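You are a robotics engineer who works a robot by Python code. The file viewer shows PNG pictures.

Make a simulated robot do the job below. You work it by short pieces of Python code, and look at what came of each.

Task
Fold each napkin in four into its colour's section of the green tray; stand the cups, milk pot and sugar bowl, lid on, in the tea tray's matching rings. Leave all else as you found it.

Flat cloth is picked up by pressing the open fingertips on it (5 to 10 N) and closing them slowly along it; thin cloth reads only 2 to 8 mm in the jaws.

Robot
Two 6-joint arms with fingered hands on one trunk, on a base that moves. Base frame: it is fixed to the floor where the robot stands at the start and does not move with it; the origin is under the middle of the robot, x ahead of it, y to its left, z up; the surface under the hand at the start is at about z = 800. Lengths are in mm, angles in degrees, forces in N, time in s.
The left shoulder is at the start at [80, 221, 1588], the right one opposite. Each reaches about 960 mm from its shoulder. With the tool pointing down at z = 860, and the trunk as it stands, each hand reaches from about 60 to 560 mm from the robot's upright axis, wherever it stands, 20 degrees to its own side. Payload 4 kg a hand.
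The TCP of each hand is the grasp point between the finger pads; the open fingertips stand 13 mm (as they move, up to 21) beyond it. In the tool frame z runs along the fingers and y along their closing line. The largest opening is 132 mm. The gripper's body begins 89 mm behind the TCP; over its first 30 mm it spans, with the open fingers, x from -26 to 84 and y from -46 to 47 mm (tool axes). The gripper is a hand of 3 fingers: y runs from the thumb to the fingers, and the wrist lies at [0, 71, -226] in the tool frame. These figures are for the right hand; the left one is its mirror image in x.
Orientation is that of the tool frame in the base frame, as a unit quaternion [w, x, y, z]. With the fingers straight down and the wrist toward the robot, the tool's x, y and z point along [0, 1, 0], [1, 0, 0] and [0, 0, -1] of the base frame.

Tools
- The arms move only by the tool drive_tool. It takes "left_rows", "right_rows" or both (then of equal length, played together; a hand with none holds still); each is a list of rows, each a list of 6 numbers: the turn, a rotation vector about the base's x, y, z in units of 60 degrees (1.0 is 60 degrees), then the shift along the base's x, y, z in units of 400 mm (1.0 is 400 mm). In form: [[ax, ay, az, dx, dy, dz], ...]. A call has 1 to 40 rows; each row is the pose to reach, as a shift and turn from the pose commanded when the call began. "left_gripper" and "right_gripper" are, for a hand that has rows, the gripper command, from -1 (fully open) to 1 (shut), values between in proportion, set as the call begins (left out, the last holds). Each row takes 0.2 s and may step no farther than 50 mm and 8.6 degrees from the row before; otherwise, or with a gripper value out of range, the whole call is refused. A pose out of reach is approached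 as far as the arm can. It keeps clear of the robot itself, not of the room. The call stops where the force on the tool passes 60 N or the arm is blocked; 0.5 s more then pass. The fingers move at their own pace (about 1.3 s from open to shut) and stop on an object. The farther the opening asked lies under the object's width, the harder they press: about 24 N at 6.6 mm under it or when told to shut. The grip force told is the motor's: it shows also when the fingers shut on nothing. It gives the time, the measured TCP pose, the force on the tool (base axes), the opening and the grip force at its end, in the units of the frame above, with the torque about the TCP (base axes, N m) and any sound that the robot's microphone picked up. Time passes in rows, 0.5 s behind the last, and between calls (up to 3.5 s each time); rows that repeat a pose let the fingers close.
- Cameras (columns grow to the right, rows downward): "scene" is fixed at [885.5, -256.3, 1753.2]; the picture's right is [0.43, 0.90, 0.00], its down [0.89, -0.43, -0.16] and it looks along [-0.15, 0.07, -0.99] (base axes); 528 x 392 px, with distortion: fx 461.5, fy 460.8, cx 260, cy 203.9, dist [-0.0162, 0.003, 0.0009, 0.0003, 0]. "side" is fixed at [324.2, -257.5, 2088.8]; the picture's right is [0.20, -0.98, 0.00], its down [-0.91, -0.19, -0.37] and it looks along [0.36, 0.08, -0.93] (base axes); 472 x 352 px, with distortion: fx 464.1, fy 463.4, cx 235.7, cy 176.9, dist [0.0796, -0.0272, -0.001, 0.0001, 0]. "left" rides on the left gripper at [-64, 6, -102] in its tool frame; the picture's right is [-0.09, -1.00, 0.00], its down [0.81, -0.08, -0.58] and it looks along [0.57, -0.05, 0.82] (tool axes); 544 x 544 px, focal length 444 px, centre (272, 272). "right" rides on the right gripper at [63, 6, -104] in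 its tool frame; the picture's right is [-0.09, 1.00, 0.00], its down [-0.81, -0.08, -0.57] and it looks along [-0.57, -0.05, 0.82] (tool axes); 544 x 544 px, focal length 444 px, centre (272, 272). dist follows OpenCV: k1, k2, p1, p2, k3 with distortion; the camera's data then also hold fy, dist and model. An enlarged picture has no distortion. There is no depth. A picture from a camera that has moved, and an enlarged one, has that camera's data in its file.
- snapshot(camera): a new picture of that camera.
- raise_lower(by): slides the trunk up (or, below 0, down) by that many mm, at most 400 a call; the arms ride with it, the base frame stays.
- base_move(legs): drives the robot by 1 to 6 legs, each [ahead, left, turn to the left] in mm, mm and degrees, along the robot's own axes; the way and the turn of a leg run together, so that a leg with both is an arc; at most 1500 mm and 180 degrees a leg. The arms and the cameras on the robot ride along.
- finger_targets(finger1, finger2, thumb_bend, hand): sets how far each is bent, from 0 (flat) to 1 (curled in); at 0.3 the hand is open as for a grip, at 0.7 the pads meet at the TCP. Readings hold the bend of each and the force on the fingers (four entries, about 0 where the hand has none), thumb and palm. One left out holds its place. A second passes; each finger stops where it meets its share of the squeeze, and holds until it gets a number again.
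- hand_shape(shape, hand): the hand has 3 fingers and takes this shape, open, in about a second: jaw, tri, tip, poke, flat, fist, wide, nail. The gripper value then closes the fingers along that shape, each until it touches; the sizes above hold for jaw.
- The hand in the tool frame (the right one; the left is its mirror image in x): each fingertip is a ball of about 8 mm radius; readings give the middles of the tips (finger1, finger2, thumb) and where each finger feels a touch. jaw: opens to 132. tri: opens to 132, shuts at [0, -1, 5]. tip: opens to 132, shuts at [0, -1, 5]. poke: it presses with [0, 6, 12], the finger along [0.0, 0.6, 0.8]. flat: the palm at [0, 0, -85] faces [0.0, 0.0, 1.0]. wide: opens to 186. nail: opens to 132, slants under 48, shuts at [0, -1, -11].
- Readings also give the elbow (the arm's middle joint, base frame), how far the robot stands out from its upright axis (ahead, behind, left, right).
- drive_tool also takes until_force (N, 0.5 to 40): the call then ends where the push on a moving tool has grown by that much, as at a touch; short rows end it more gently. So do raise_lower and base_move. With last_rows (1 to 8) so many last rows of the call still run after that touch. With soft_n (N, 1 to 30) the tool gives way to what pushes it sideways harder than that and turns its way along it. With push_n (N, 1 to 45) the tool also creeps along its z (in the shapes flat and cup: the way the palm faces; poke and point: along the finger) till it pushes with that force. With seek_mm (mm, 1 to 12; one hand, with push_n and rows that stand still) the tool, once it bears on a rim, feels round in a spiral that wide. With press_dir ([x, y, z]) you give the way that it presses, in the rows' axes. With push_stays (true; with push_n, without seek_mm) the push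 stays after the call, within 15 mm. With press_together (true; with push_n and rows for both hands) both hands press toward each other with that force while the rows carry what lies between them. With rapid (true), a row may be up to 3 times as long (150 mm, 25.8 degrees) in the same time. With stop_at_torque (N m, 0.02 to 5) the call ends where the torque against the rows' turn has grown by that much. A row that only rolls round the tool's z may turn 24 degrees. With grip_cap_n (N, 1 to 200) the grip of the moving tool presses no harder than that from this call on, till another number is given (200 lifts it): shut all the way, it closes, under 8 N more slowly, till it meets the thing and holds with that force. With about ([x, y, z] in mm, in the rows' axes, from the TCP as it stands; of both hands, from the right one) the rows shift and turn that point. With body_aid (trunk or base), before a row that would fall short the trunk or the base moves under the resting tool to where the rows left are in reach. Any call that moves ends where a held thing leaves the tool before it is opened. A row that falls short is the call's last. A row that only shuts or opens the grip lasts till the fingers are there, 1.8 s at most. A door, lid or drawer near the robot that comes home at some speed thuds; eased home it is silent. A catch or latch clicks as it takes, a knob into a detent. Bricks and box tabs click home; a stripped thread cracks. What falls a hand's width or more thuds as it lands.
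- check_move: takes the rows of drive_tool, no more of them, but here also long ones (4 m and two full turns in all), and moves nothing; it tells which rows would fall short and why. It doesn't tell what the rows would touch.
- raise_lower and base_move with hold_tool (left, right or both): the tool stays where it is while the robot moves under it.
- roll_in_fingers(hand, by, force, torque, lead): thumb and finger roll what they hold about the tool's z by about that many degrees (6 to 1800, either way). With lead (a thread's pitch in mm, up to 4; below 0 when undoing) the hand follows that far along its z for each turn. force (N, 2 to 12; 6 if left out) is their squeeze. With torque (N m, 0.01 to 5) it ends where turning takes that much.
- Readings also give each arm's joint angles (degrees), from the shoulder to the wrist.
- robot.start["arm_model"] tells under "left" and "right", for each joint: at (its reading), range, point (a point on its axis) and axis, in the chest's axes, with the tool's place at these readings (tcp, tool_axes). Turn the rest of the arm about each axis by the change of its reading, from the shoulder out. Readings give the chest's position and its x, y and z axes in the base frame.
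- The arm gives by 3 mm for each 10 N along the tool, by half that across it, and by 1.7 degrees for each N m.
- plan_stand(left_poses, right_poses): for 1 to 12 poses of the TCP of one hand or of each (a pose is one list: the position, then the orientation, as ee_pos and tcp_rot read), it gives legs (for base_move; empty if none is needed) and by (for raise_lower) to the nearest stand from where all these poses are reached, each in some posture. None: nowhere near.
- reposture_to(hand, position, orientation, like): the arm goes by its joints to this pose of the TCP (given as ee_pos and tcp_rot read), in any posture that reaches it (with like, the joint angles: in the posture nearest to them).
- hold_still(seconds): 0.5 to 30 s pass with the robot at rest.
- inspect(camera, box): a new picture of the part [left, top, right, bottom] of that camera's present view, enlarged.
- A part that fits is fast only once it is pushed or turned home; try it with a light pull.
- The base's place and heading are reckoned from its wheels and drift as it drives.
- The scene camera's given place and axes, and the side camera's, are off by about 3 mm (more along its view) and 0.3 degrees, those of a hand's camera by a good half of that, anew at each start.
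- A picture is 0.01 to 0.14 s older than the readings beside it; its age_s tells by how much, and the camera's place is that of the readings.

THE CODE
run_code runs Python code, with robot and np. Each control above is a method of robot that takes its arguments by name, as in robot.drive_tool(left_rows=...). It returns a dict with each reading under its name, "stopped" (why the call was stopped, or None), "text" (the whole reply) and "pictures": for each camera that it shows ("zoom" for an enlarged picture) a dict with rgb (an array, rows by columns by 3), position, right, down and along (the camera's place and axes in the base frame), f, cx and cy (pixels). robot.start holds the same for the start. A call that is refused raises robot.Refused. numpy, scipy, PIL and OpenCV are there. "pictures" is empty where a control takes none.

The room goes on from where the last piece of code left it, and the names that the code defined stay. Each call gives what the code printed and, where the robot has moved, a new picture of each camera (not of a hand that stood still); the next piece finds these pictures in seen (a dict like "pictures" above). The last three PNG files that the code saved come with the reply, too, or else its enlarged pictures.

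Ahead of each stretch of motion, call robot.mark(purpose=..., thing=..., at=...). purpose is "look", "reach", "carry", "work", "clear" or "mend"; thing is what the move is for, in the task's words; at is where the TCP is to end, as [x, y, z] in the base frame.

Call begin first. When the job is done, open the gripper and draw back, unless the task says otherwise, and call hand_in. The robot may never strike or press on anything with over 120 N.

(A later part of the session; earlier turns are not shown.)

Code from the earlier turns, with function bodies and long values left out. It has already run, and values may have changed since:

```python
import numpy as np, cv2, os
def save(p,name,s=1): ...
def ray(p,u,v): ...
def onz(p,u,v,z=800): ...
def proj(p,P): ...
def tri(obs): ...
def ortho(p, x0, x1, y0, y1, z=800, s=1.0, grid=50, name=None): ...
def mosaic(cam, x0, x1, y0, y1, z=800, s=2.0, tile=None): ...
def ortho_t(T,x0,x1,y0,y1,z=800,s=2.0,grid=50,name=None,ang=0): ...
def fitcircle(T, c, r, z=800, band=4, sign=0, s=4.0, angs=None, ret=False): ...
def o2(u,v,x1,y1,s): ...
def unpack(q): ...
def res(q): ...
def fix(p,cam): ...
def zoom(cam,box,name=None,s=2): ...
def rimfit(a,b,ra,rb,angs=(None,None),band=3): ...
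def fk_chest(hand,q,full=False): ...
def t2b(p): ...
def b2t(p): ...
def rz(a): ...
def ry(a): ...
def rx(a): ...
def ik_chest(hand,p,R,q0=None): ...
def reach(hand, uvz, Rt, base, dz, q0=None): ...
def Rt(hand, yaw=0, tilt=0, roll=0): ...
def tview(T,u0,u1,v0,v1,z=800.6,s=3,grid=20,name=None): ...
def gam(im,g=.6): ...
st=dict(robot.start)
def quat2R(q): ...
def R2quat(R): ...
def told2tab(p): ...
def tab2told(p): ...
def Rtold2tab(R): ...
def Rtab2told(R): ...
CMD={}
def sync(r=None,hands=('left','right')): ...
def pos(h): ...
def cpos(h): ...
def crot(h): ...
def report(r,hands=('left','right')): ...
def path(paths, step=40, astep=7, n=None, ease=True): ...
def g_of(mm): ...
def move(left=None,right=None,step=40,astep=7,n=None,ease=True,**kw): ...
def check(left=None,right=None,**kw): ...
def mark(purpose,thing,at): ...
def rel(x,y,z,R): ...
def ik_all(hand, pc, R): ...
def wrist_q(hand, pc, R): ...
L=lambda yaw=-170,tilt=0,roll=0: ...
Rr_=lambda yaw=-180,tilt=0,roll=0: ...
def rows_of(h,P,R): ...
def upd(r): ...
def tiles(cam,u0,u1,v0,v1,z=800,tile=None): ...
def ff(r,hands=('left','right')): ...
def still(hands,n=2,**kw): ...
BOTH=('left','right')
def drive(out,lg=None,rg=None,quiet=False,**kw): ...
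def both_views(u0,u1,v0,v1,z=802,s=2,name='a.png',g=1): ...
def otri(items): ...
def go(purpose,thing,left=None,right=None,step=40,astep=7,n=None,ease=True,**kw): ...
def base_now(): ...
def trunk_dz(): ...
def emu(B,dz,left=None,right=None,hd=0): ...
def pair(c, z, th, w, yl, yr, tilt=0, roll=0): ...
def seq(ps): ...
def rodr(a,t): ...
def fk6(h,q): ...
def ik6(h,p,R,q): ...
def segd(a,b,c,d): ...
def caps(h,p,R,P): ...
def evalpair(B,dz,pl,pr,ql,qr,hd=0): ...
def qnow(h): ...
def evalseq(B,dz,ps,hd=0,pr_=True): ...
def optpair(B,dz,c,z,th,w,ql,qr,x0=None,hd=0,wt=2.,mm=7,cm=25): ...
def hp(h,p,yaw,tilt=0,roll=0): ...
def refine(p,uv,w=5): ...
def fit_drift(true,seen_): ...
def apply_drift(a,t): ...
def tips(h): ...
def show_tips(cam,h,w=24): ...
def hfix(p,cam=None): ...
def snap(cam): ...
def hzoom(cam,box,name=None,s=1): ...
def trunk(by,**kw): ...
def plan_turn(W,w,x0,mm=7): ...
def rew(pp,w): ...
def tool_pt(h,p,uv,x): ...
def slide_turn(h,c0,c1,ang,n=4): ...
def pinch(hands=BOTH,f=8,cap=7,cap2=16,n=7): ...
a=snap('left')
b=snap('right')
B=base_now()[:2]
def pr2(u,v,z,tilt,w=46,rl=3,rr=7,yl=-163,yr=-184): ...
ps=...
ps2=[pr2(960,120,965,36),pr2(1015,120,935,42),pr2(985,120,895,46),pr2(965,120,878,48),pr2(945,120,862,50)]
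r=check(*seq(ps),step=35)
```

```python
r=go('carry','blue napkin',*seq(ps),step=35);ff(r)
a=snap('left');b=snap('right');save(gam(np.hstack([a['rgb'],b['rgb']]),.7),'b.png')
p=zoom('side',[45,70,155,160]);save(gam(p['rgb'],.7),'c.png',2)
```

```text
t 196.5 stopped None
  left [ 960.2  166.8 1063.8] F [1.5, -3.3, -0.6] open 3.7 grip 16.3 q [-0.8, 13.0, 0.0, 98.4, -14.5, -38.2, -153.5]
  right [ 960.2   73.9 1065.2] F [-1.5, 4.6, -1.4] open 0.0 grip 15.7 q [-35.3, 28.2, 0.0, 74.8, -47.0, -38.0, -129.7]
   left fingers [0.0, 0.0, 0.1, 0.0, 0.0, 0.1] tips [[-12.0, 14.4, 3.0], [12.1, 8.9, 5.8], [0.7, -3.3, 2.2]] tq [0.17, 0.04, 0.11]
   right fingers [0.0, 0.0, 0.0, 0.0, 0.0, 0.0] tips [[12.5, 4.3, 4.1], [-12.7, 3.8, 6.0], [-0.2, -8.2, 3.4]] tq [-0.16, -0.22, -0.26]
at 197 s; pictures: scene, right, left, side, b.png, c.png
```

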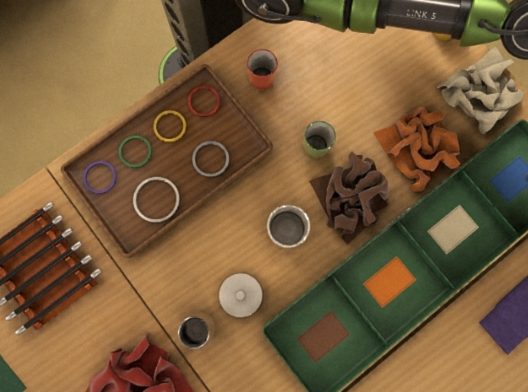

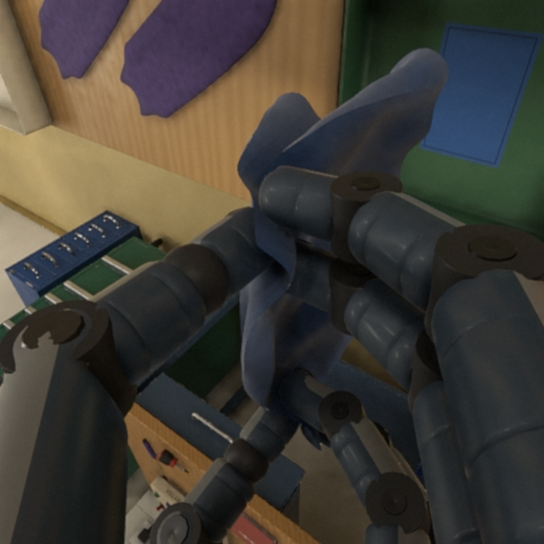

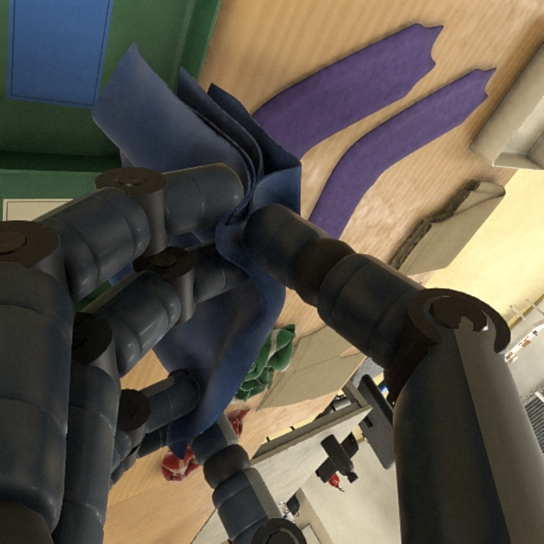

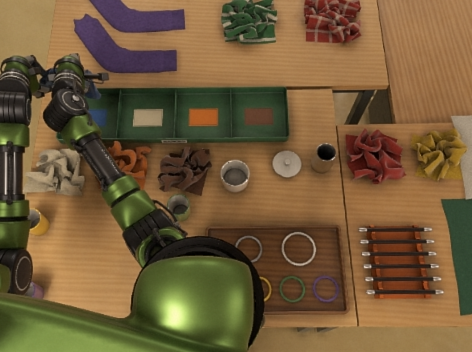

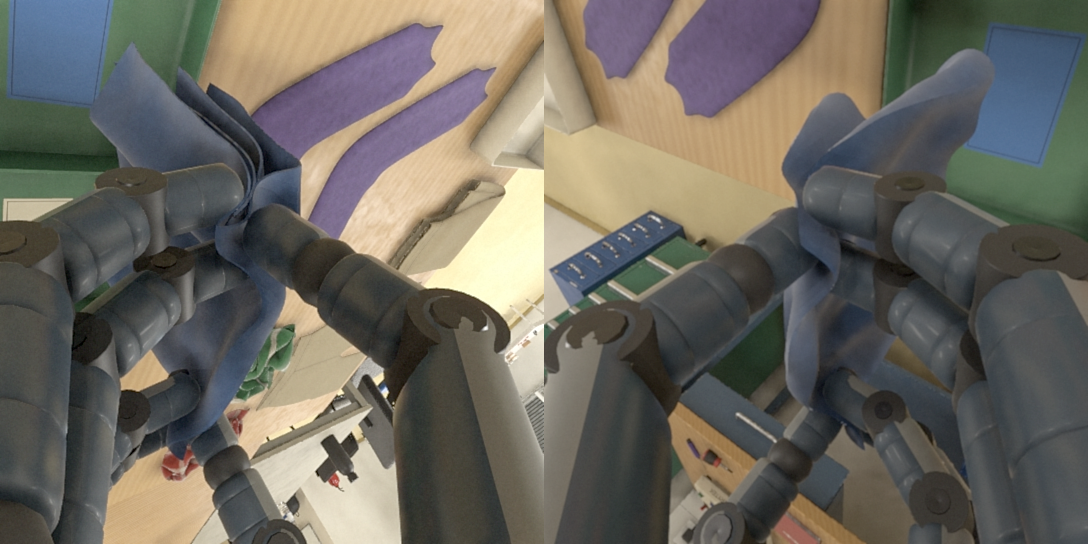

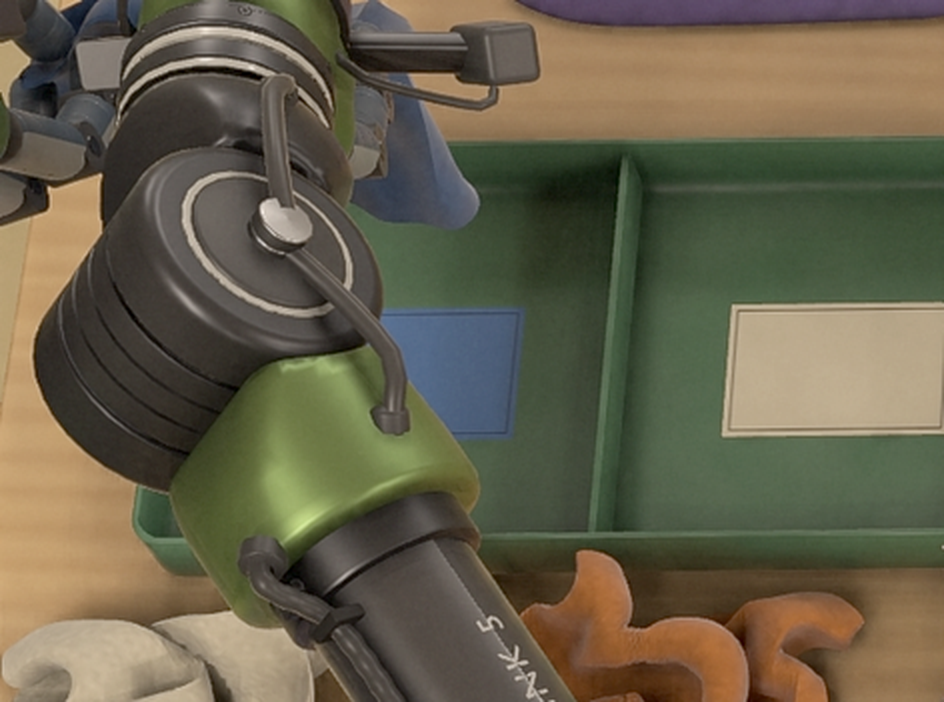

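```python
p=zoom('side',[45,70,155,160]);pl_=snap('left');pr_=snap('right')
X,e=tri([(pr_,436,54),(p,476/2,212/2)]);print('near half, fold side',b2t(X),e)
X,e=tri([(pr_,293,95),(p,378/2,6/2)]);print('far half, fold side',b2t(X),e)
def atdist(p,uv,P0,D):
    o,d=ray(p,*uv);w=o-t2b(P0);b=w@d;t=-b+np.sqrt(max(0,b*b-(w@w-D*D)));return b2t(o+t*d)
for uv in ((135,43),(93,110),(180,68),(213,83)): print(uv,[atdist(pl_,uv,pos('left'),D).round(0) for D in (100,115)])
p=zoom('side',[10,30,130,120]);save(gam(p['rgb'],.7),'c.png',2)
```

```text
near half, fold side [968.48  55.89 945.05] [1.6, 1.6]
far half, fold side [1088.29  117.61  886.84] [8.5, 8.5]
(135, 43) [array([960., 181., 965.]), array([967., 176., 949.])]
(93, 110) [array([948., 153., 965.]), array([954., 146., 951.])]
(180, 68) [array([979., 176., 966.]), array([987., 171., 952.])]
(213, 83) [array([994., 174., 970.]), array([1003.,  169.,  957.])]
at 197 s; pictures: c.png
```

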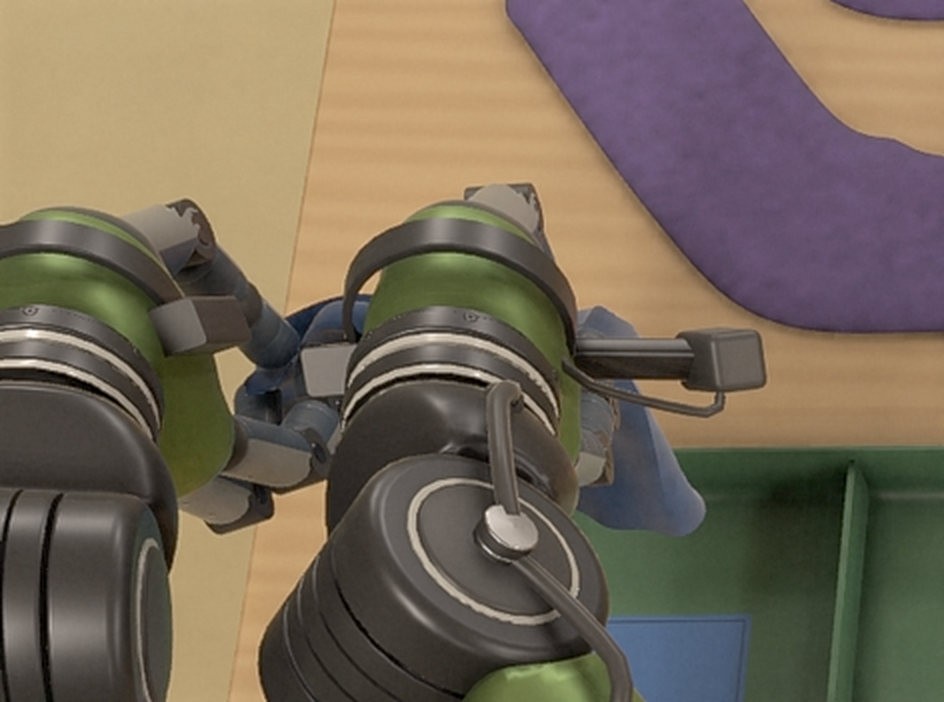

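```python
mark('carry','blue napkin',(960,166,965))
r=trunk(-100)
def pr2(u,v,z,tilt,w=44.5,rl=3,rr=7.5,yl=-163,yr=-184):
    return (np.array([u,v+w,z],float),Rt('left',yl,tilt,rl)),(np.array([u,v-w,z],float),Rt('right',yr,tilt,rr))
ps2=[pr2(985,122,950,42),pr2(992,122,925,47),pr2(970,122,895,49)]
r=go('carry','blue napkin',*seq(ps2),step=14);ff(r)
p=zoom('side',[45,70,155,160]);save(gam(p['rgb'],.7),'c.png',2)
```

```text
t 198.4 stopped None
  left [960.5 166.9 964.4] F [1.1, -3.6, -0.3] open 3.7 grip 15.5 q [-0.8, 13.0, 0.0, 98.4, -14.5, -38.2, -153.5]
  right [960.5  73.7 966. ] F [-2.2, 5.3, -1.1] open 0.0 grip 16.1 q [-35.3, 28.2, 0.0, 74.9, -46.9, -38.0, -129.8]
dz 208.60000000000014
t 201.8 stopped None
  left [969.6 165.8 894.7] F [1.9, -2.4, -0.2] open 3.7 grip 16.0 q [-0.9, 8.2, 0.0, 84.8, -60.2, -10.6, -105.0]
  right [969.2  77.1 894.4] F [-2.6, 3.7, -1.7] open 0.0 grip 15.8 q [-36.4, 26.8, 0.0, 57.4, -99.4, -28.7, -77.2]
   left fingers [0.0, 0.0, 0.0, 0.0, 0.1, 0.0] tips [[-12.0, 14.4, 3.0], [12.1, 8.9, 5.8], [0.7, -3.3, 2.2]] tq [0.2, 0.11, 0.26]
   right fingers [0.0, 0.0, 0.1, 0.0, 0.1, 0.0] tips [[12.5, 4.3, 4.1], [-12.7, 3.8, 6.0], [-0.2, -8.2, 3.4]] tq [-0.09, -0.35, -0.46]
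at 202 s; pictures: scene, right, left, side, c.png
```

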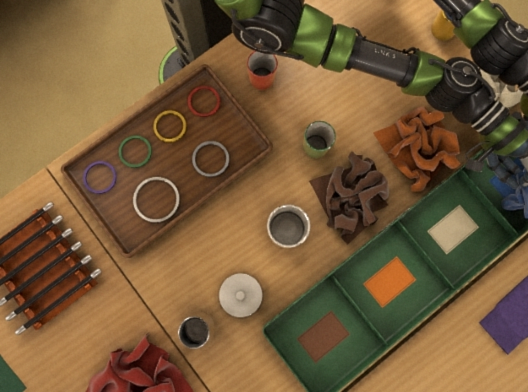

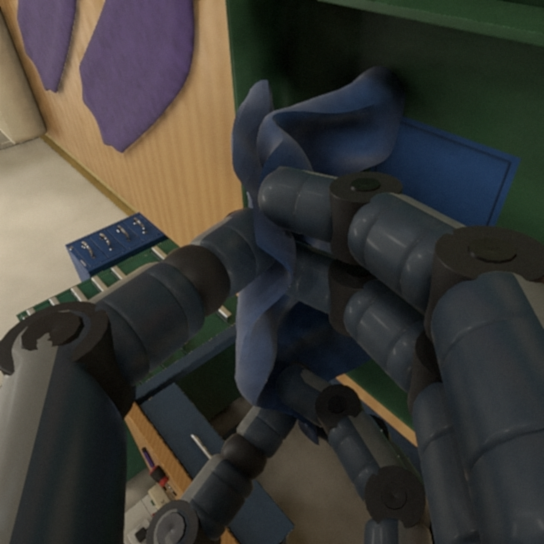

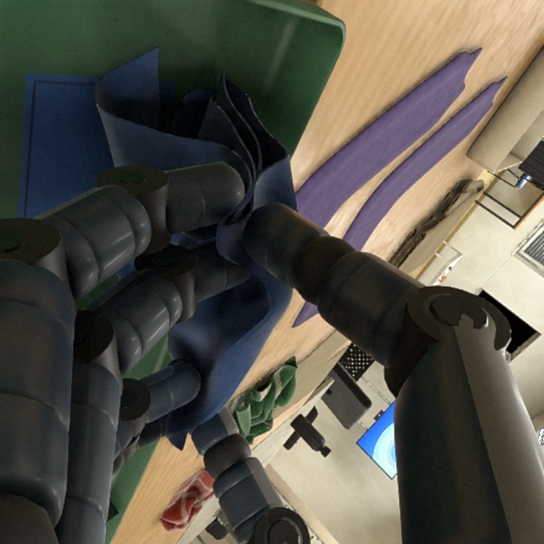

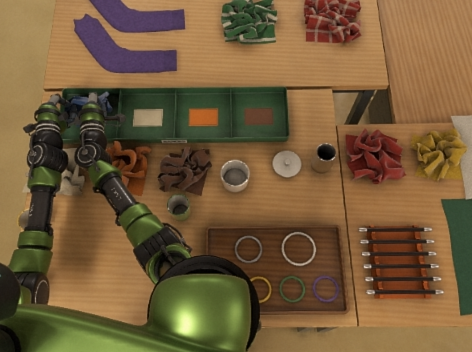

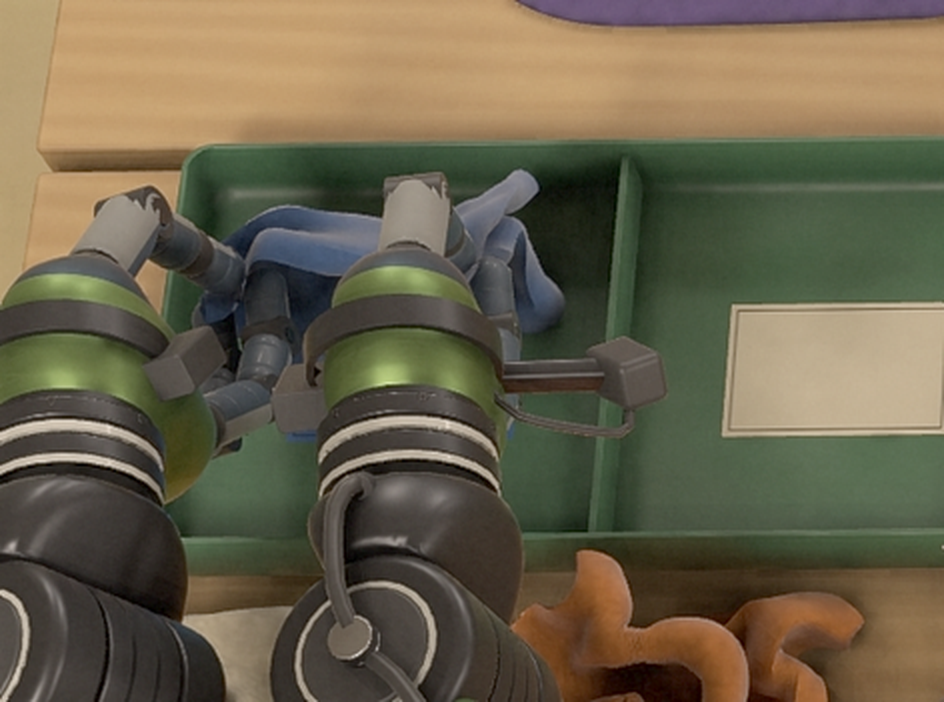

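```python
p=zoom('side',[45,70,155,160]);pl_=snap('left');pr_=snap('right')
print('R near half corner',b2t(onz(pr_,378,68,810)),b2t(onz(p,562/2,305/2,812)))
X,e=tri([(pr_,263,81),(p,524/2,174/2)]);print('far half, fold side',b2t(X),e)
for uv in ((157,47),(178,95),(223,73),(214,88)): print(uv,[b2t(onz(pl_,*uv,z)).round(0) for z in (807,820)])
a=hzoom('left',[70,20,320,270]);b=hzoom('right',[200,20,450,270])
save(gam(np.hstack([a['rgb'],b['rgb']]),.55),'b.png',1.3)
```

```text
R near half corner [1008.94   61.69  810.  ] [1006.83   58.8   812.  ]
far half, fold side [1060.15   75.59  825.11] [0.1, 0.1]
(157, 47) [array([996., 181., 807.]), array([985., 186., 820.])]
(178, 95) [array([1012.,  163.,  807.]), array([999., 170., 820.])]
(223, 73) [array([1034.,  174.,  807.]), array([1019.,  180.,  820.])]
(214, 88) [array([1031.,  167.,  807.]), array([1017.,  173.,  820.])]
at 202 s; pictures: b.png
```

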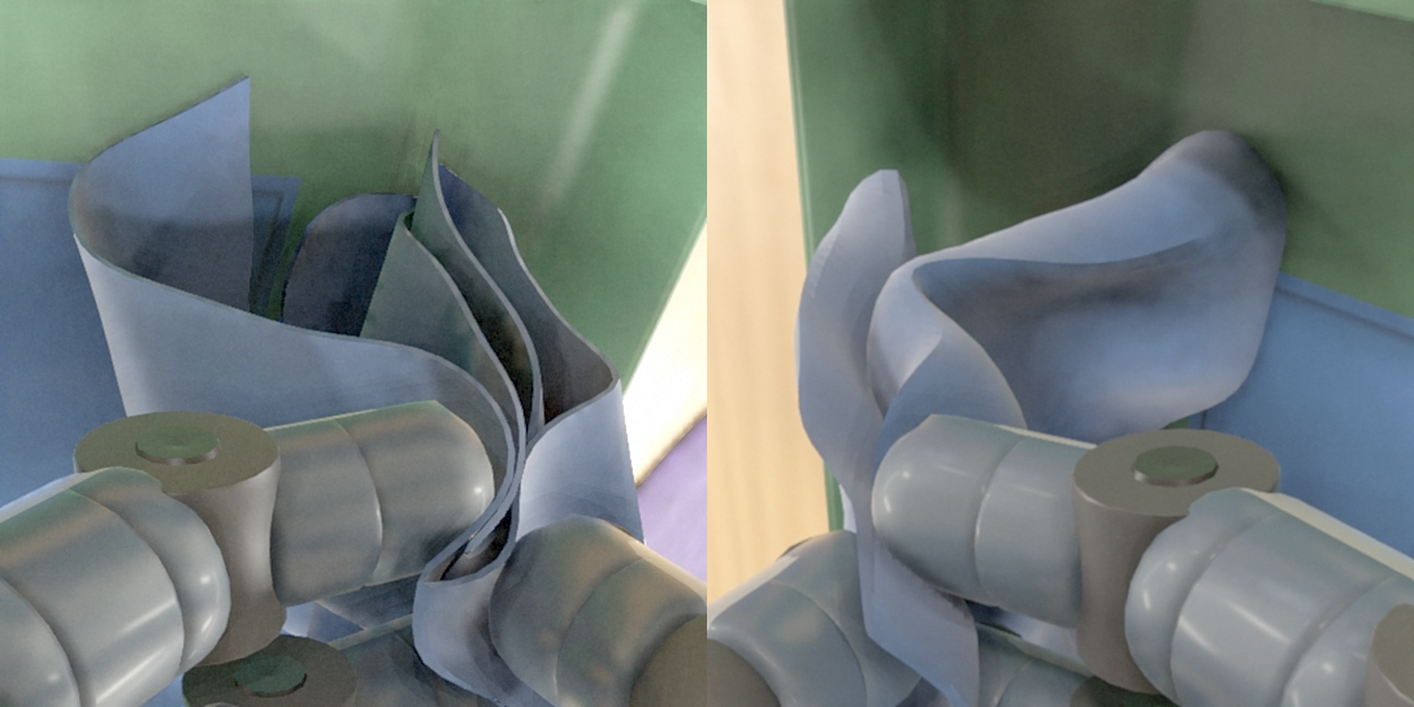

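```python
ps2=[pr2(985,122,938,46),pr2(1030,122,942,44),pr2(1034,122,925,45),pr2(1003,122,903,47),pr2(968,122,880,49),pr2(942,122,863,50)]
r=go('carry','blue napkin',*seq(ps2),step=16);ff(r)
p=zoom('side',[45,70,155,160]);save(gam(p['rgb'],.7),'c.png',2)
a=hzoom('left',[70,20,370,320]);b=hzoom('right',[150,20,450,320])
save(gam(np.hstack([a['rgb'],b['rgb']]),.55),'b.png',1.3)
```

```text
t 205.8 stopped None
  left [941.6 165.5 863.3] F [2.3, -1.4, -0.1] open 3.7 grip 16.2 q [-1.0, 4.1, 0.0, 84.0, -92.7, -9.3, -71.9]
  right [941.2  77.  862.2] F [-1.8, 2.8, -1.5] open 0.0 grip 16.0 q [-38.3, 23.9, 0.0, 55.9, -107.2, -32.0, -68.3]
   left fingers [0.0, 0.0, 0.1, 0.0, 0.0, 0.0] tips [[-12.0, 14.4, 3.0], [12.1, 8.9, 5.8], [0.7, -3.3, 2.2]] tq [0.11, 0.15, 0.15]
   right fingers [0.0, 0.0, 0.1, 0.0, 0.0, 0.0] tips [[12.5, 4.3, 4.1], [-12.7, 3.8, 6.0], [-0.2, -8.2, 3.4]] tq [-0.02, -0.27, -0.31]
at 206 s; pictures: scene, right, left, side, c.png, b.png
```

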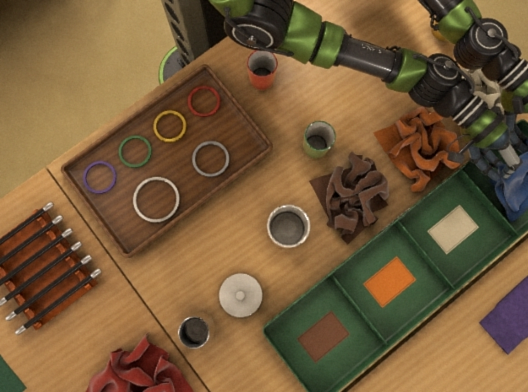

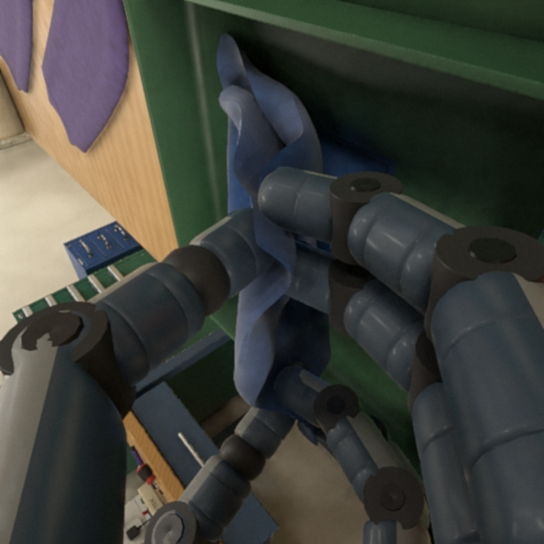

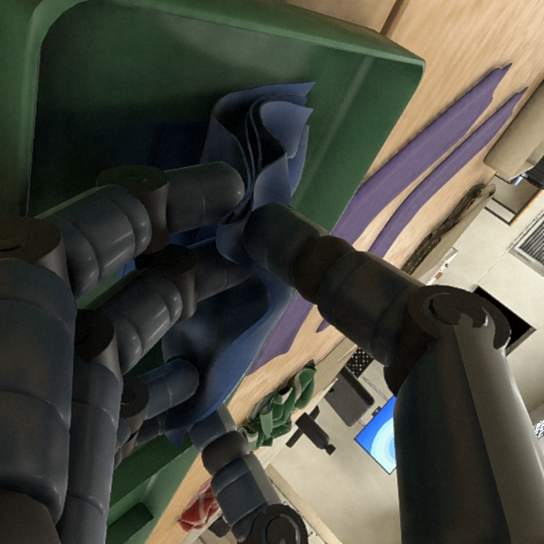

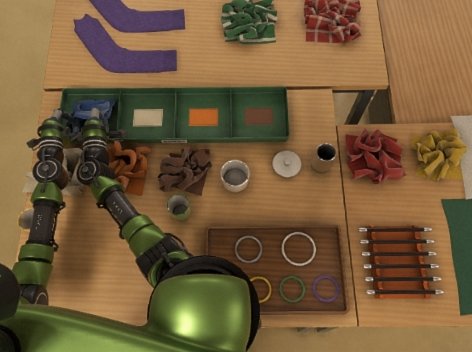

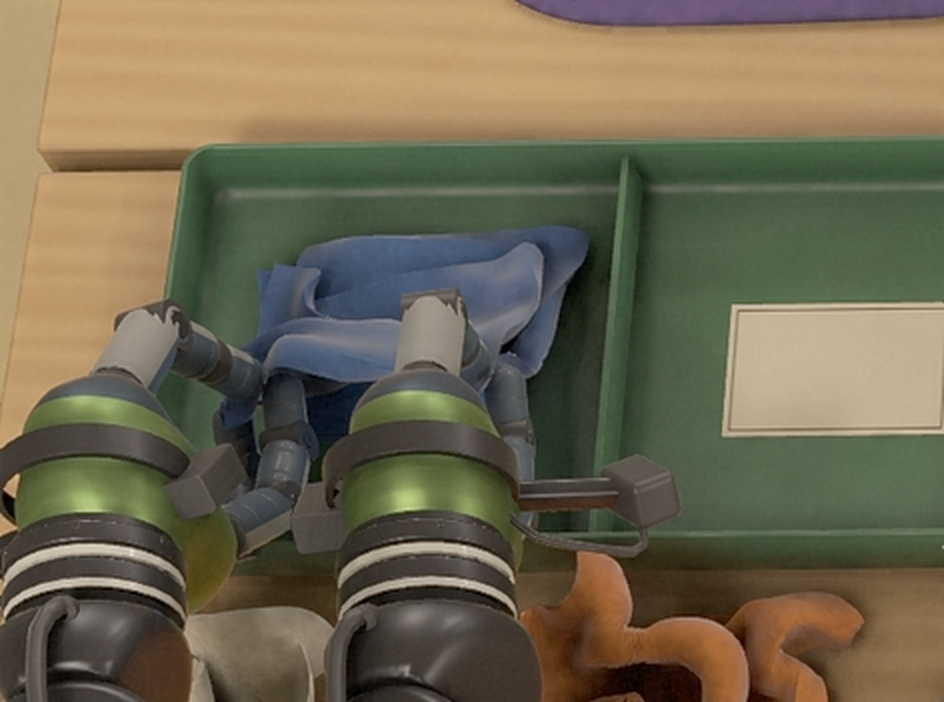

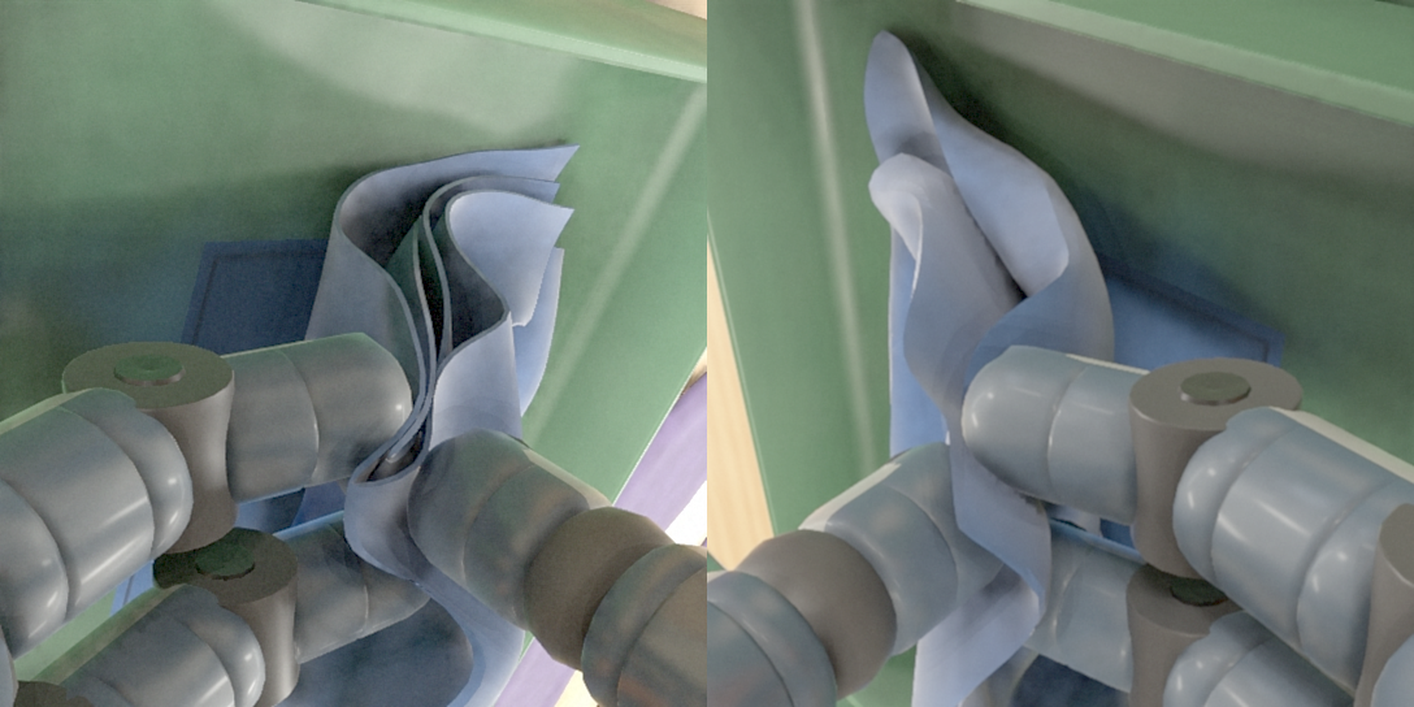

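```python
T=tiles('side',880,1080,20,220,tile=60)
tview(T,880,1080,20,220,810,4,10,'a.png')
pl_=snap('left')
for uv in ((315,81),(307,97),(313,108),(308,126),(213,104)): print(uv,[b2t(onz(pl_,*uv,z)).round(0) for z in (807,815)])
```

```text
(315, 81) [array([1031.,  187.,  807.]), array([1017.,  190.,  815.])]
(307, 97) [array([1031.,  180.,  807.]), array([1017.,  183.,  815.])]
(313, 108) [array([1040.,  174.,  807.]), array([1026.,  179.,  815.])]
(308, 126) [array([1043.,  165.,  807.]), array([1029.,  170.,  815.])]
(213, 104) [array([972., 175., 807.]), array([963., 179., 815.])]
at 206 s; pictures: a.png
```

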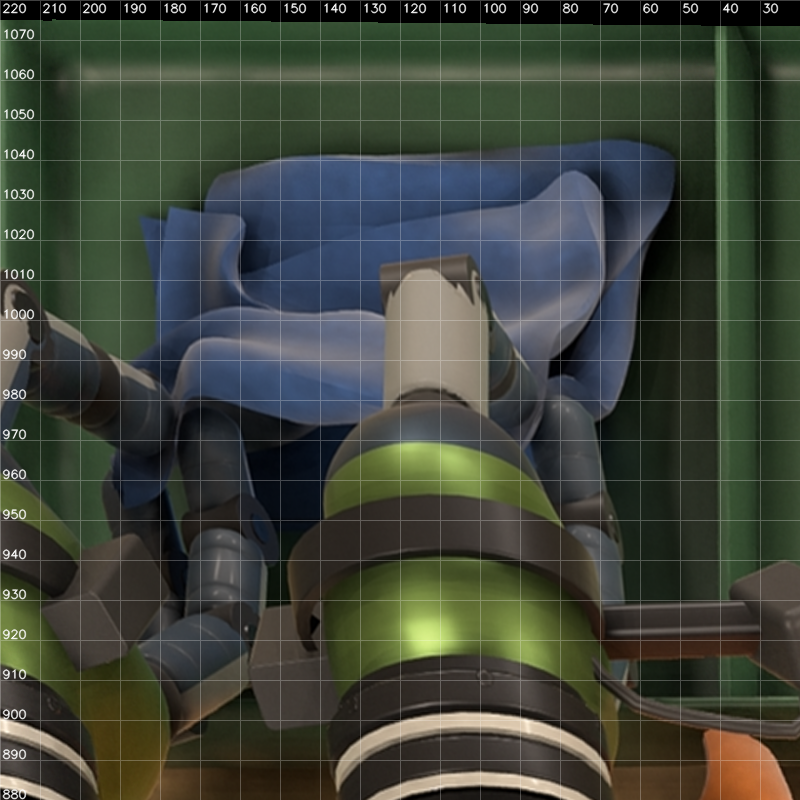

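```python
r=go('carry','blue napkin',*seq([pr2(933,122,851,38)]),step=10,astep=5);ff(r)
mark('clear','blue napkin',(900,166,900))
r=still(BOTH,1,lg=16,rg=16,quiet=True)
r=go('clear','blue napkin',*seq([pr2(915,122,868,38),pr2(905,122,905,32)]),step=16)
T=tiles('side',880,1080,20,220,tile=60)
tview(T,880,1080,20,220,810,4,10,'a.png')
```

```text
t 207.3 stopped None
  left [933.2 166.  852.1] F [3.6, -1.3, 1.9] open 2.5 grip 16.0 q [-1.0, 6.0, 0.0, 86.9, -31.1, -18.6, -134.8]
  right [932.3  76.7 851.1] F [-1.5, 3.1, -0.9] open 0.0 grip 15.5 q [-37.3, 24.5, 0.0, 60.4, -75.8, -29.2, -96.6]
   left fingers [3.1, 0.0, 0.0, 0.0, 0.0, 0.0] tips [[-12.0, 14.4, 3.0], [12.1, 8.9, 5.8], [0.7, -3.3, 2.2]] tq [0.13, 0.22, 0.12]
   right fingers [0.1, 0.1, 0.1, 0.0, 0.0, 0.0] tips [[12.5, 4.3, 4.1], [-12.7, 3.8, 6.0], [-0.2, -8.2, 3.4]] tq [-0.14, -0.21, -0.29]
t 210.7 stopped None
  left [904.9 166.1 904.9] F [1.3, -1.2, -0.8] open 15.8 grip 0.1 q [-1.0, 4.5, 0.0, 100.8, -16.1, -35.7, -151.3]
  right [904.   76.8 904.6] F [-1.3, 2.4, -1.1] open 17.4 grip 0.1 q [-38.2, 21.5, 0.0, 77.2, -48.5, -39.2, -124.6]
at 211 s; pictures: scene, right, left, side, a.png
```

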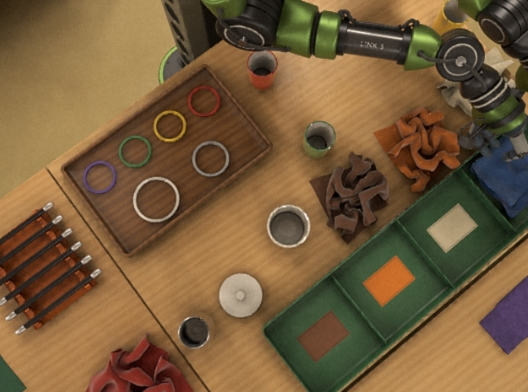

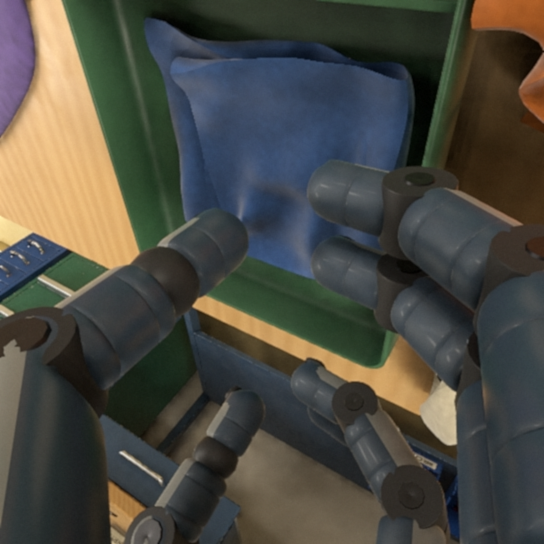

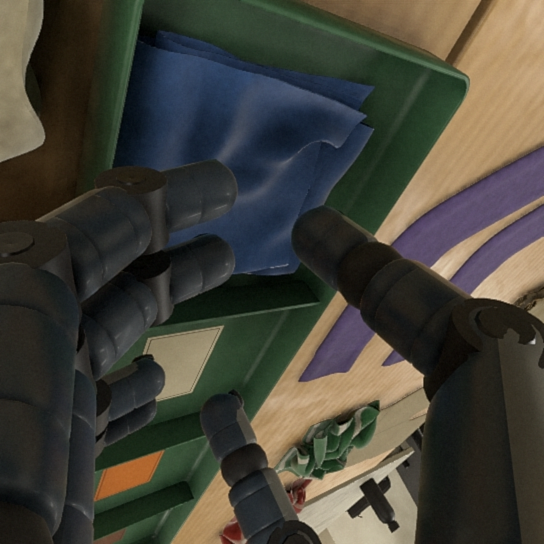

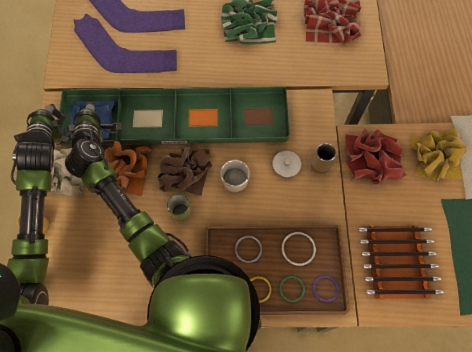

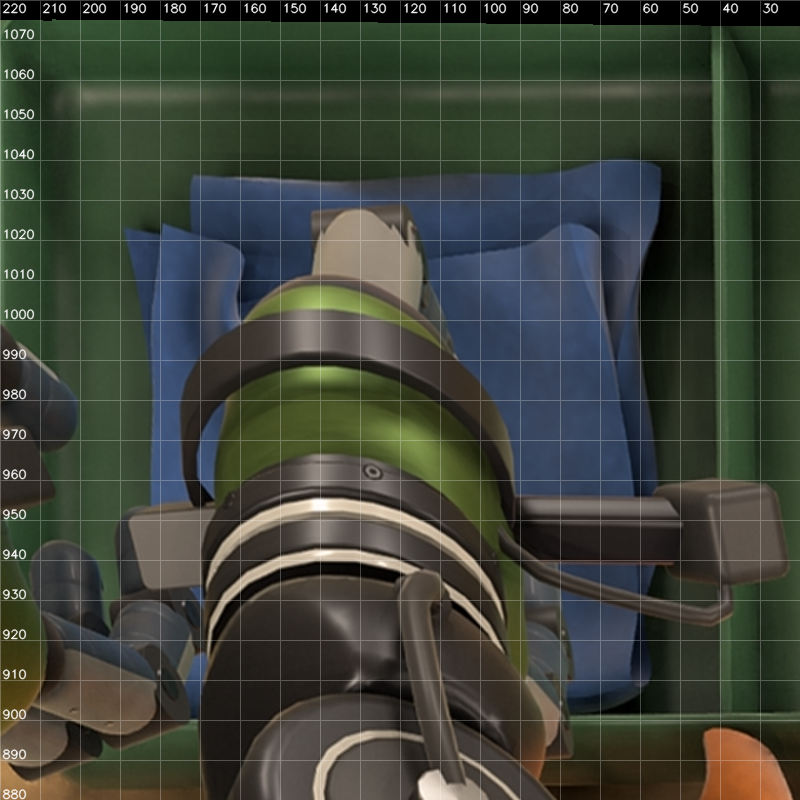

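```python
pl_=snap('left');pr_=snap('right');T2=tiles('scene',880,1080,20,220,tile=60)
def oray(T_,u,v,z): p=T_[0];return (p,*proj(p,t2b([u,v,z]))[0])
for nm,ob in (('top fold-side corner',[(pr_,173,63),oray(T,1023,75,810)]),('top open corner',[(pl_,366,114),oray(T,1023.5,179.5,810)]),('centre corner',[(pr_,410,72),oray(T,908,64,810)])):
    X,e=tri(ob);print(nm,b2t(X),e)
a=hzoom('left',[100,10,400,310]);b=hzoom('right',[130,0,430,300])
save(gam(np.hstack([a['rgb'],b['rgb']]),.6),'b.png',1.3)
save(gam(np.hstack([tview(t,880,1080,20,220,810,3.5,20) for t in (T,T2)]),.7),'a.png')
```

```text
top fold-side corner [1017.61   72.33  819.22] [0.2, 0.2]
top open corner [1020.14  177.2   817.12] [0.7, 0.7]
centre corner [902.9   59.93 819.54] [1.1, 1.1]
at 211 s; pictures: b.png, a.png
```

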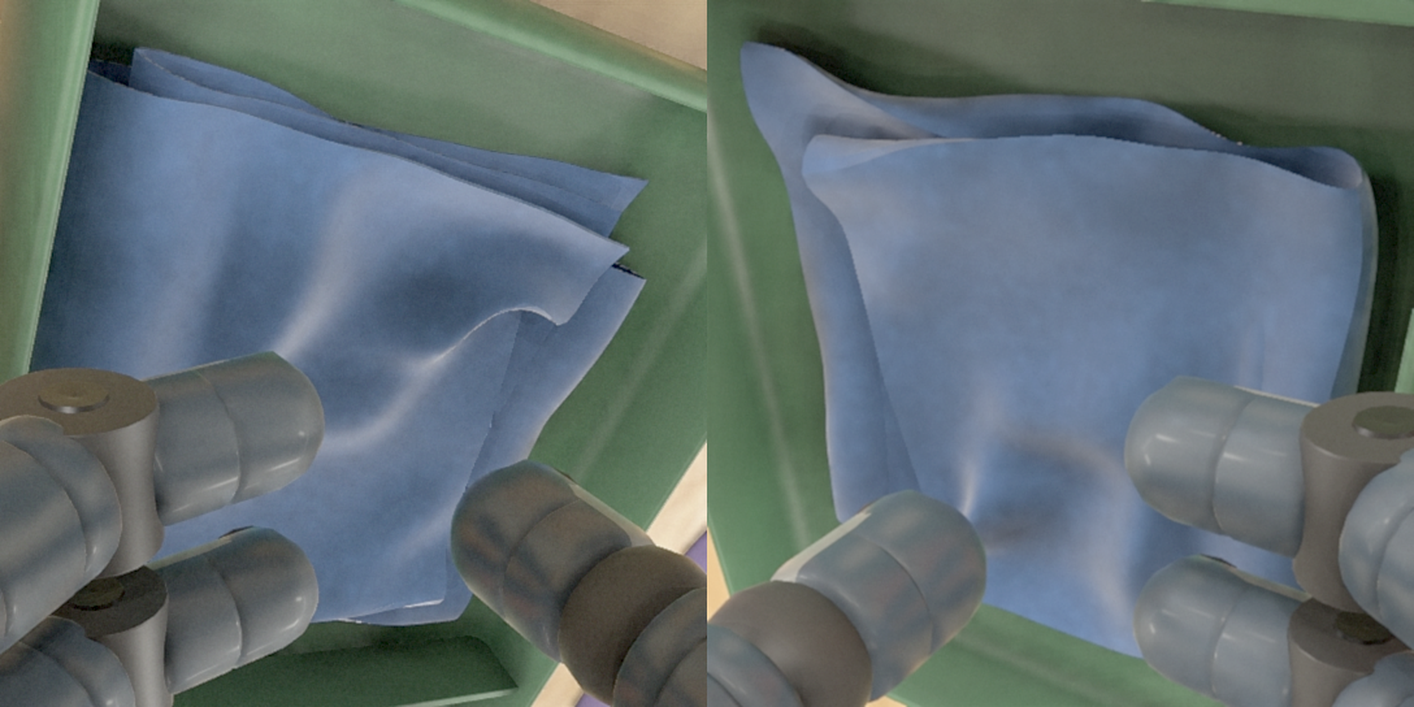

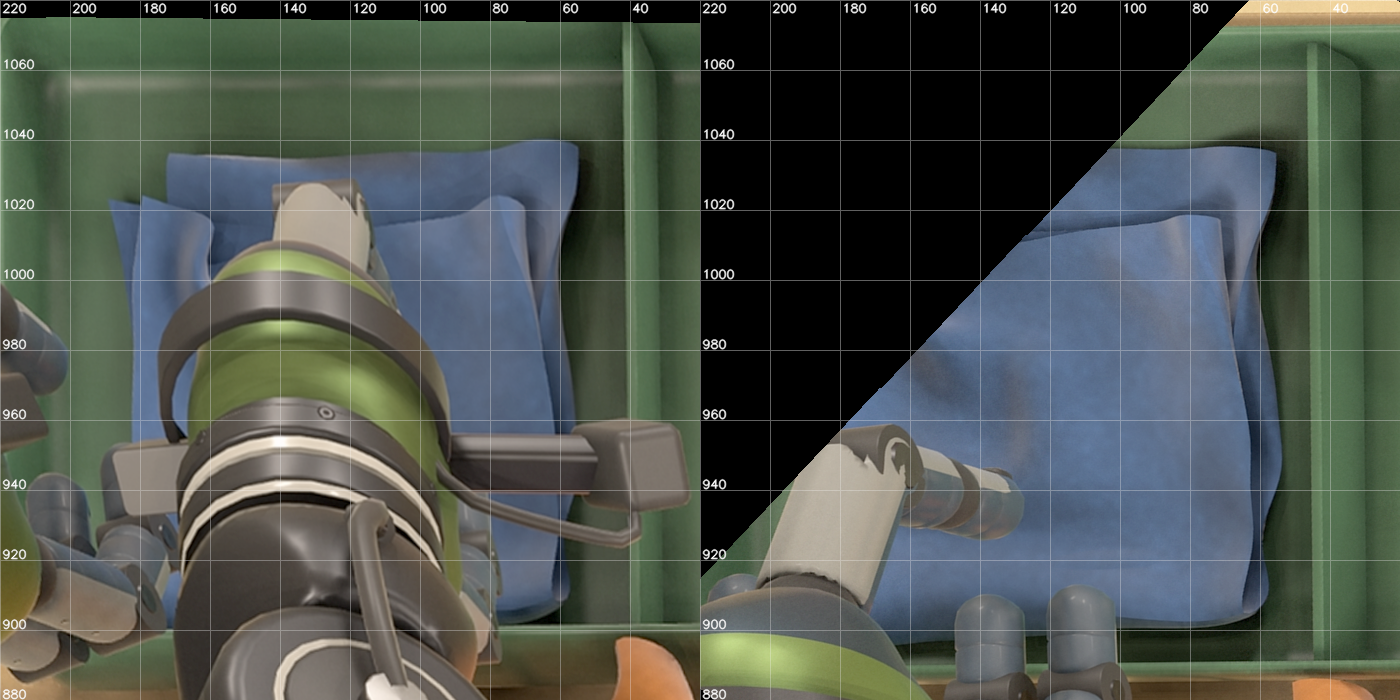

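```python
r=go('reach','orange napkin',[((850,140,925),L(-168,20,3)),((770,92,905),L(-172,5,2)),((738,82,872),L(-172,0,0))],[((850,45,925),Rr_(-180,20,5)),((775,-25,900),Rr_(-170,5,2)),((746,-38,862),Rr_(-166,0,0))],step=32,lg=34,rg=28)
T,T2=tiles('side',690,910,-100,120),tiles('scene',690,910,-100,120)
pl_=snap('left');pr_=snap('right')
def mtips(im,h,u1,v1,s):
    for X in tips(h):
        q=b2t(X);cv2.circle(im,(int((v1-q[1])*s),int((u1-q[0])*s)),int(8*s),(255,255,0),1)
    return im
save(gam(np.hstack([mtips(tview([pl_],690,830,0,130,802,5,10),'left',830,130,5),mtips(tview([pr_],690,830,-90,40,802,5,10),'right',830,40,5)]),.75),'a.png')
```

```text
t 214.2 stopped None
  left [737.8  80.6 871.8] F [0.9, 0.0, -1.0] open 33.5 grip 0.1 q [-14.8, -1.5, 0.0, 113.9, -14.9, -74.7, -158.3]
  right [745.3 -38.8 861.7] F [-0.3, 0.2, 0.3] open 28.8 grip 0.0 q [-35.7, 10.0, 0.0, 98.4, -29.8, -81.2, -132.6]
at 214 s; pictures: scene, right, left, side, a.png
```

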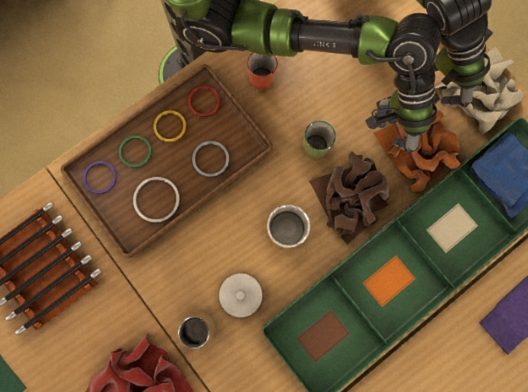

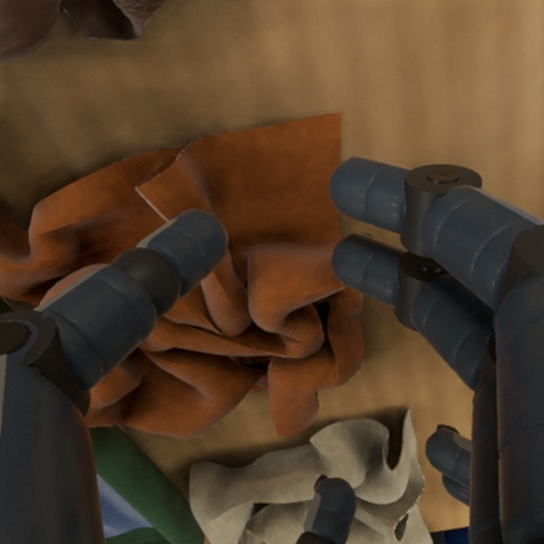

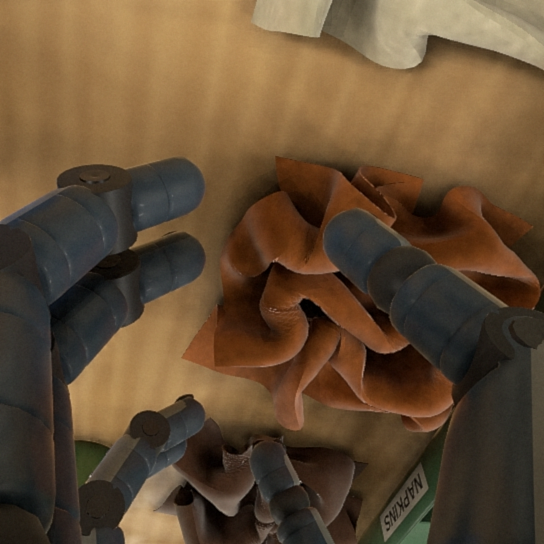

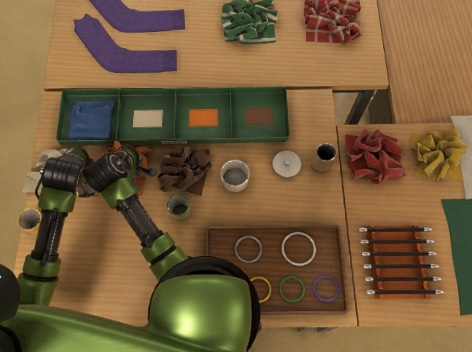

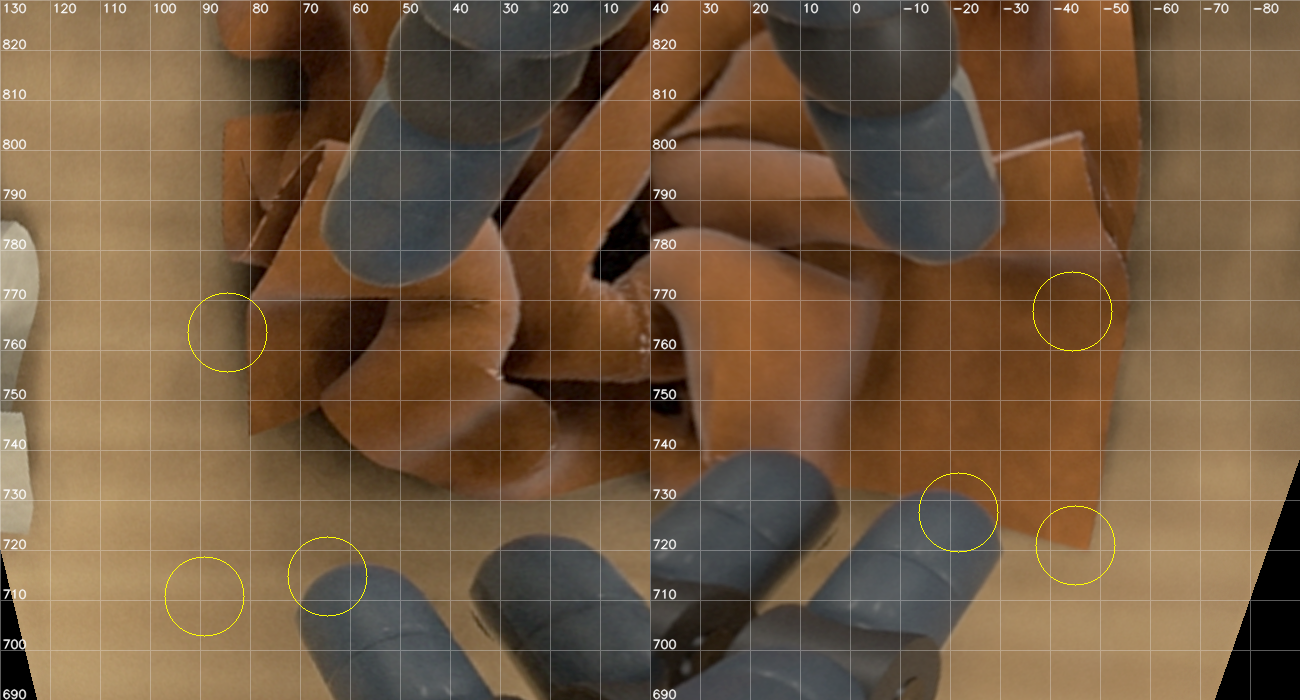

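```python
import inspect as _i
T,T2=both_views(680,920,-130,130,z=802,s=3)
a=snap('left');b=snap('right')
save(np.hstack([a['rgb'],b['rgb']]),'b.png')
s1=snap('scene');s2=snap('side')
from PIL import Image
im=np.zeros((392,1000,3),np.uint8);im[:,:528]=s1['rgb'];im[:352,528:]=s2['rgb']
save(np.array(Image.fromarray(im).resize((1800,706))),'c.png')
```

```text
at 214 s; pictures: a.png, b.png, c.png
```

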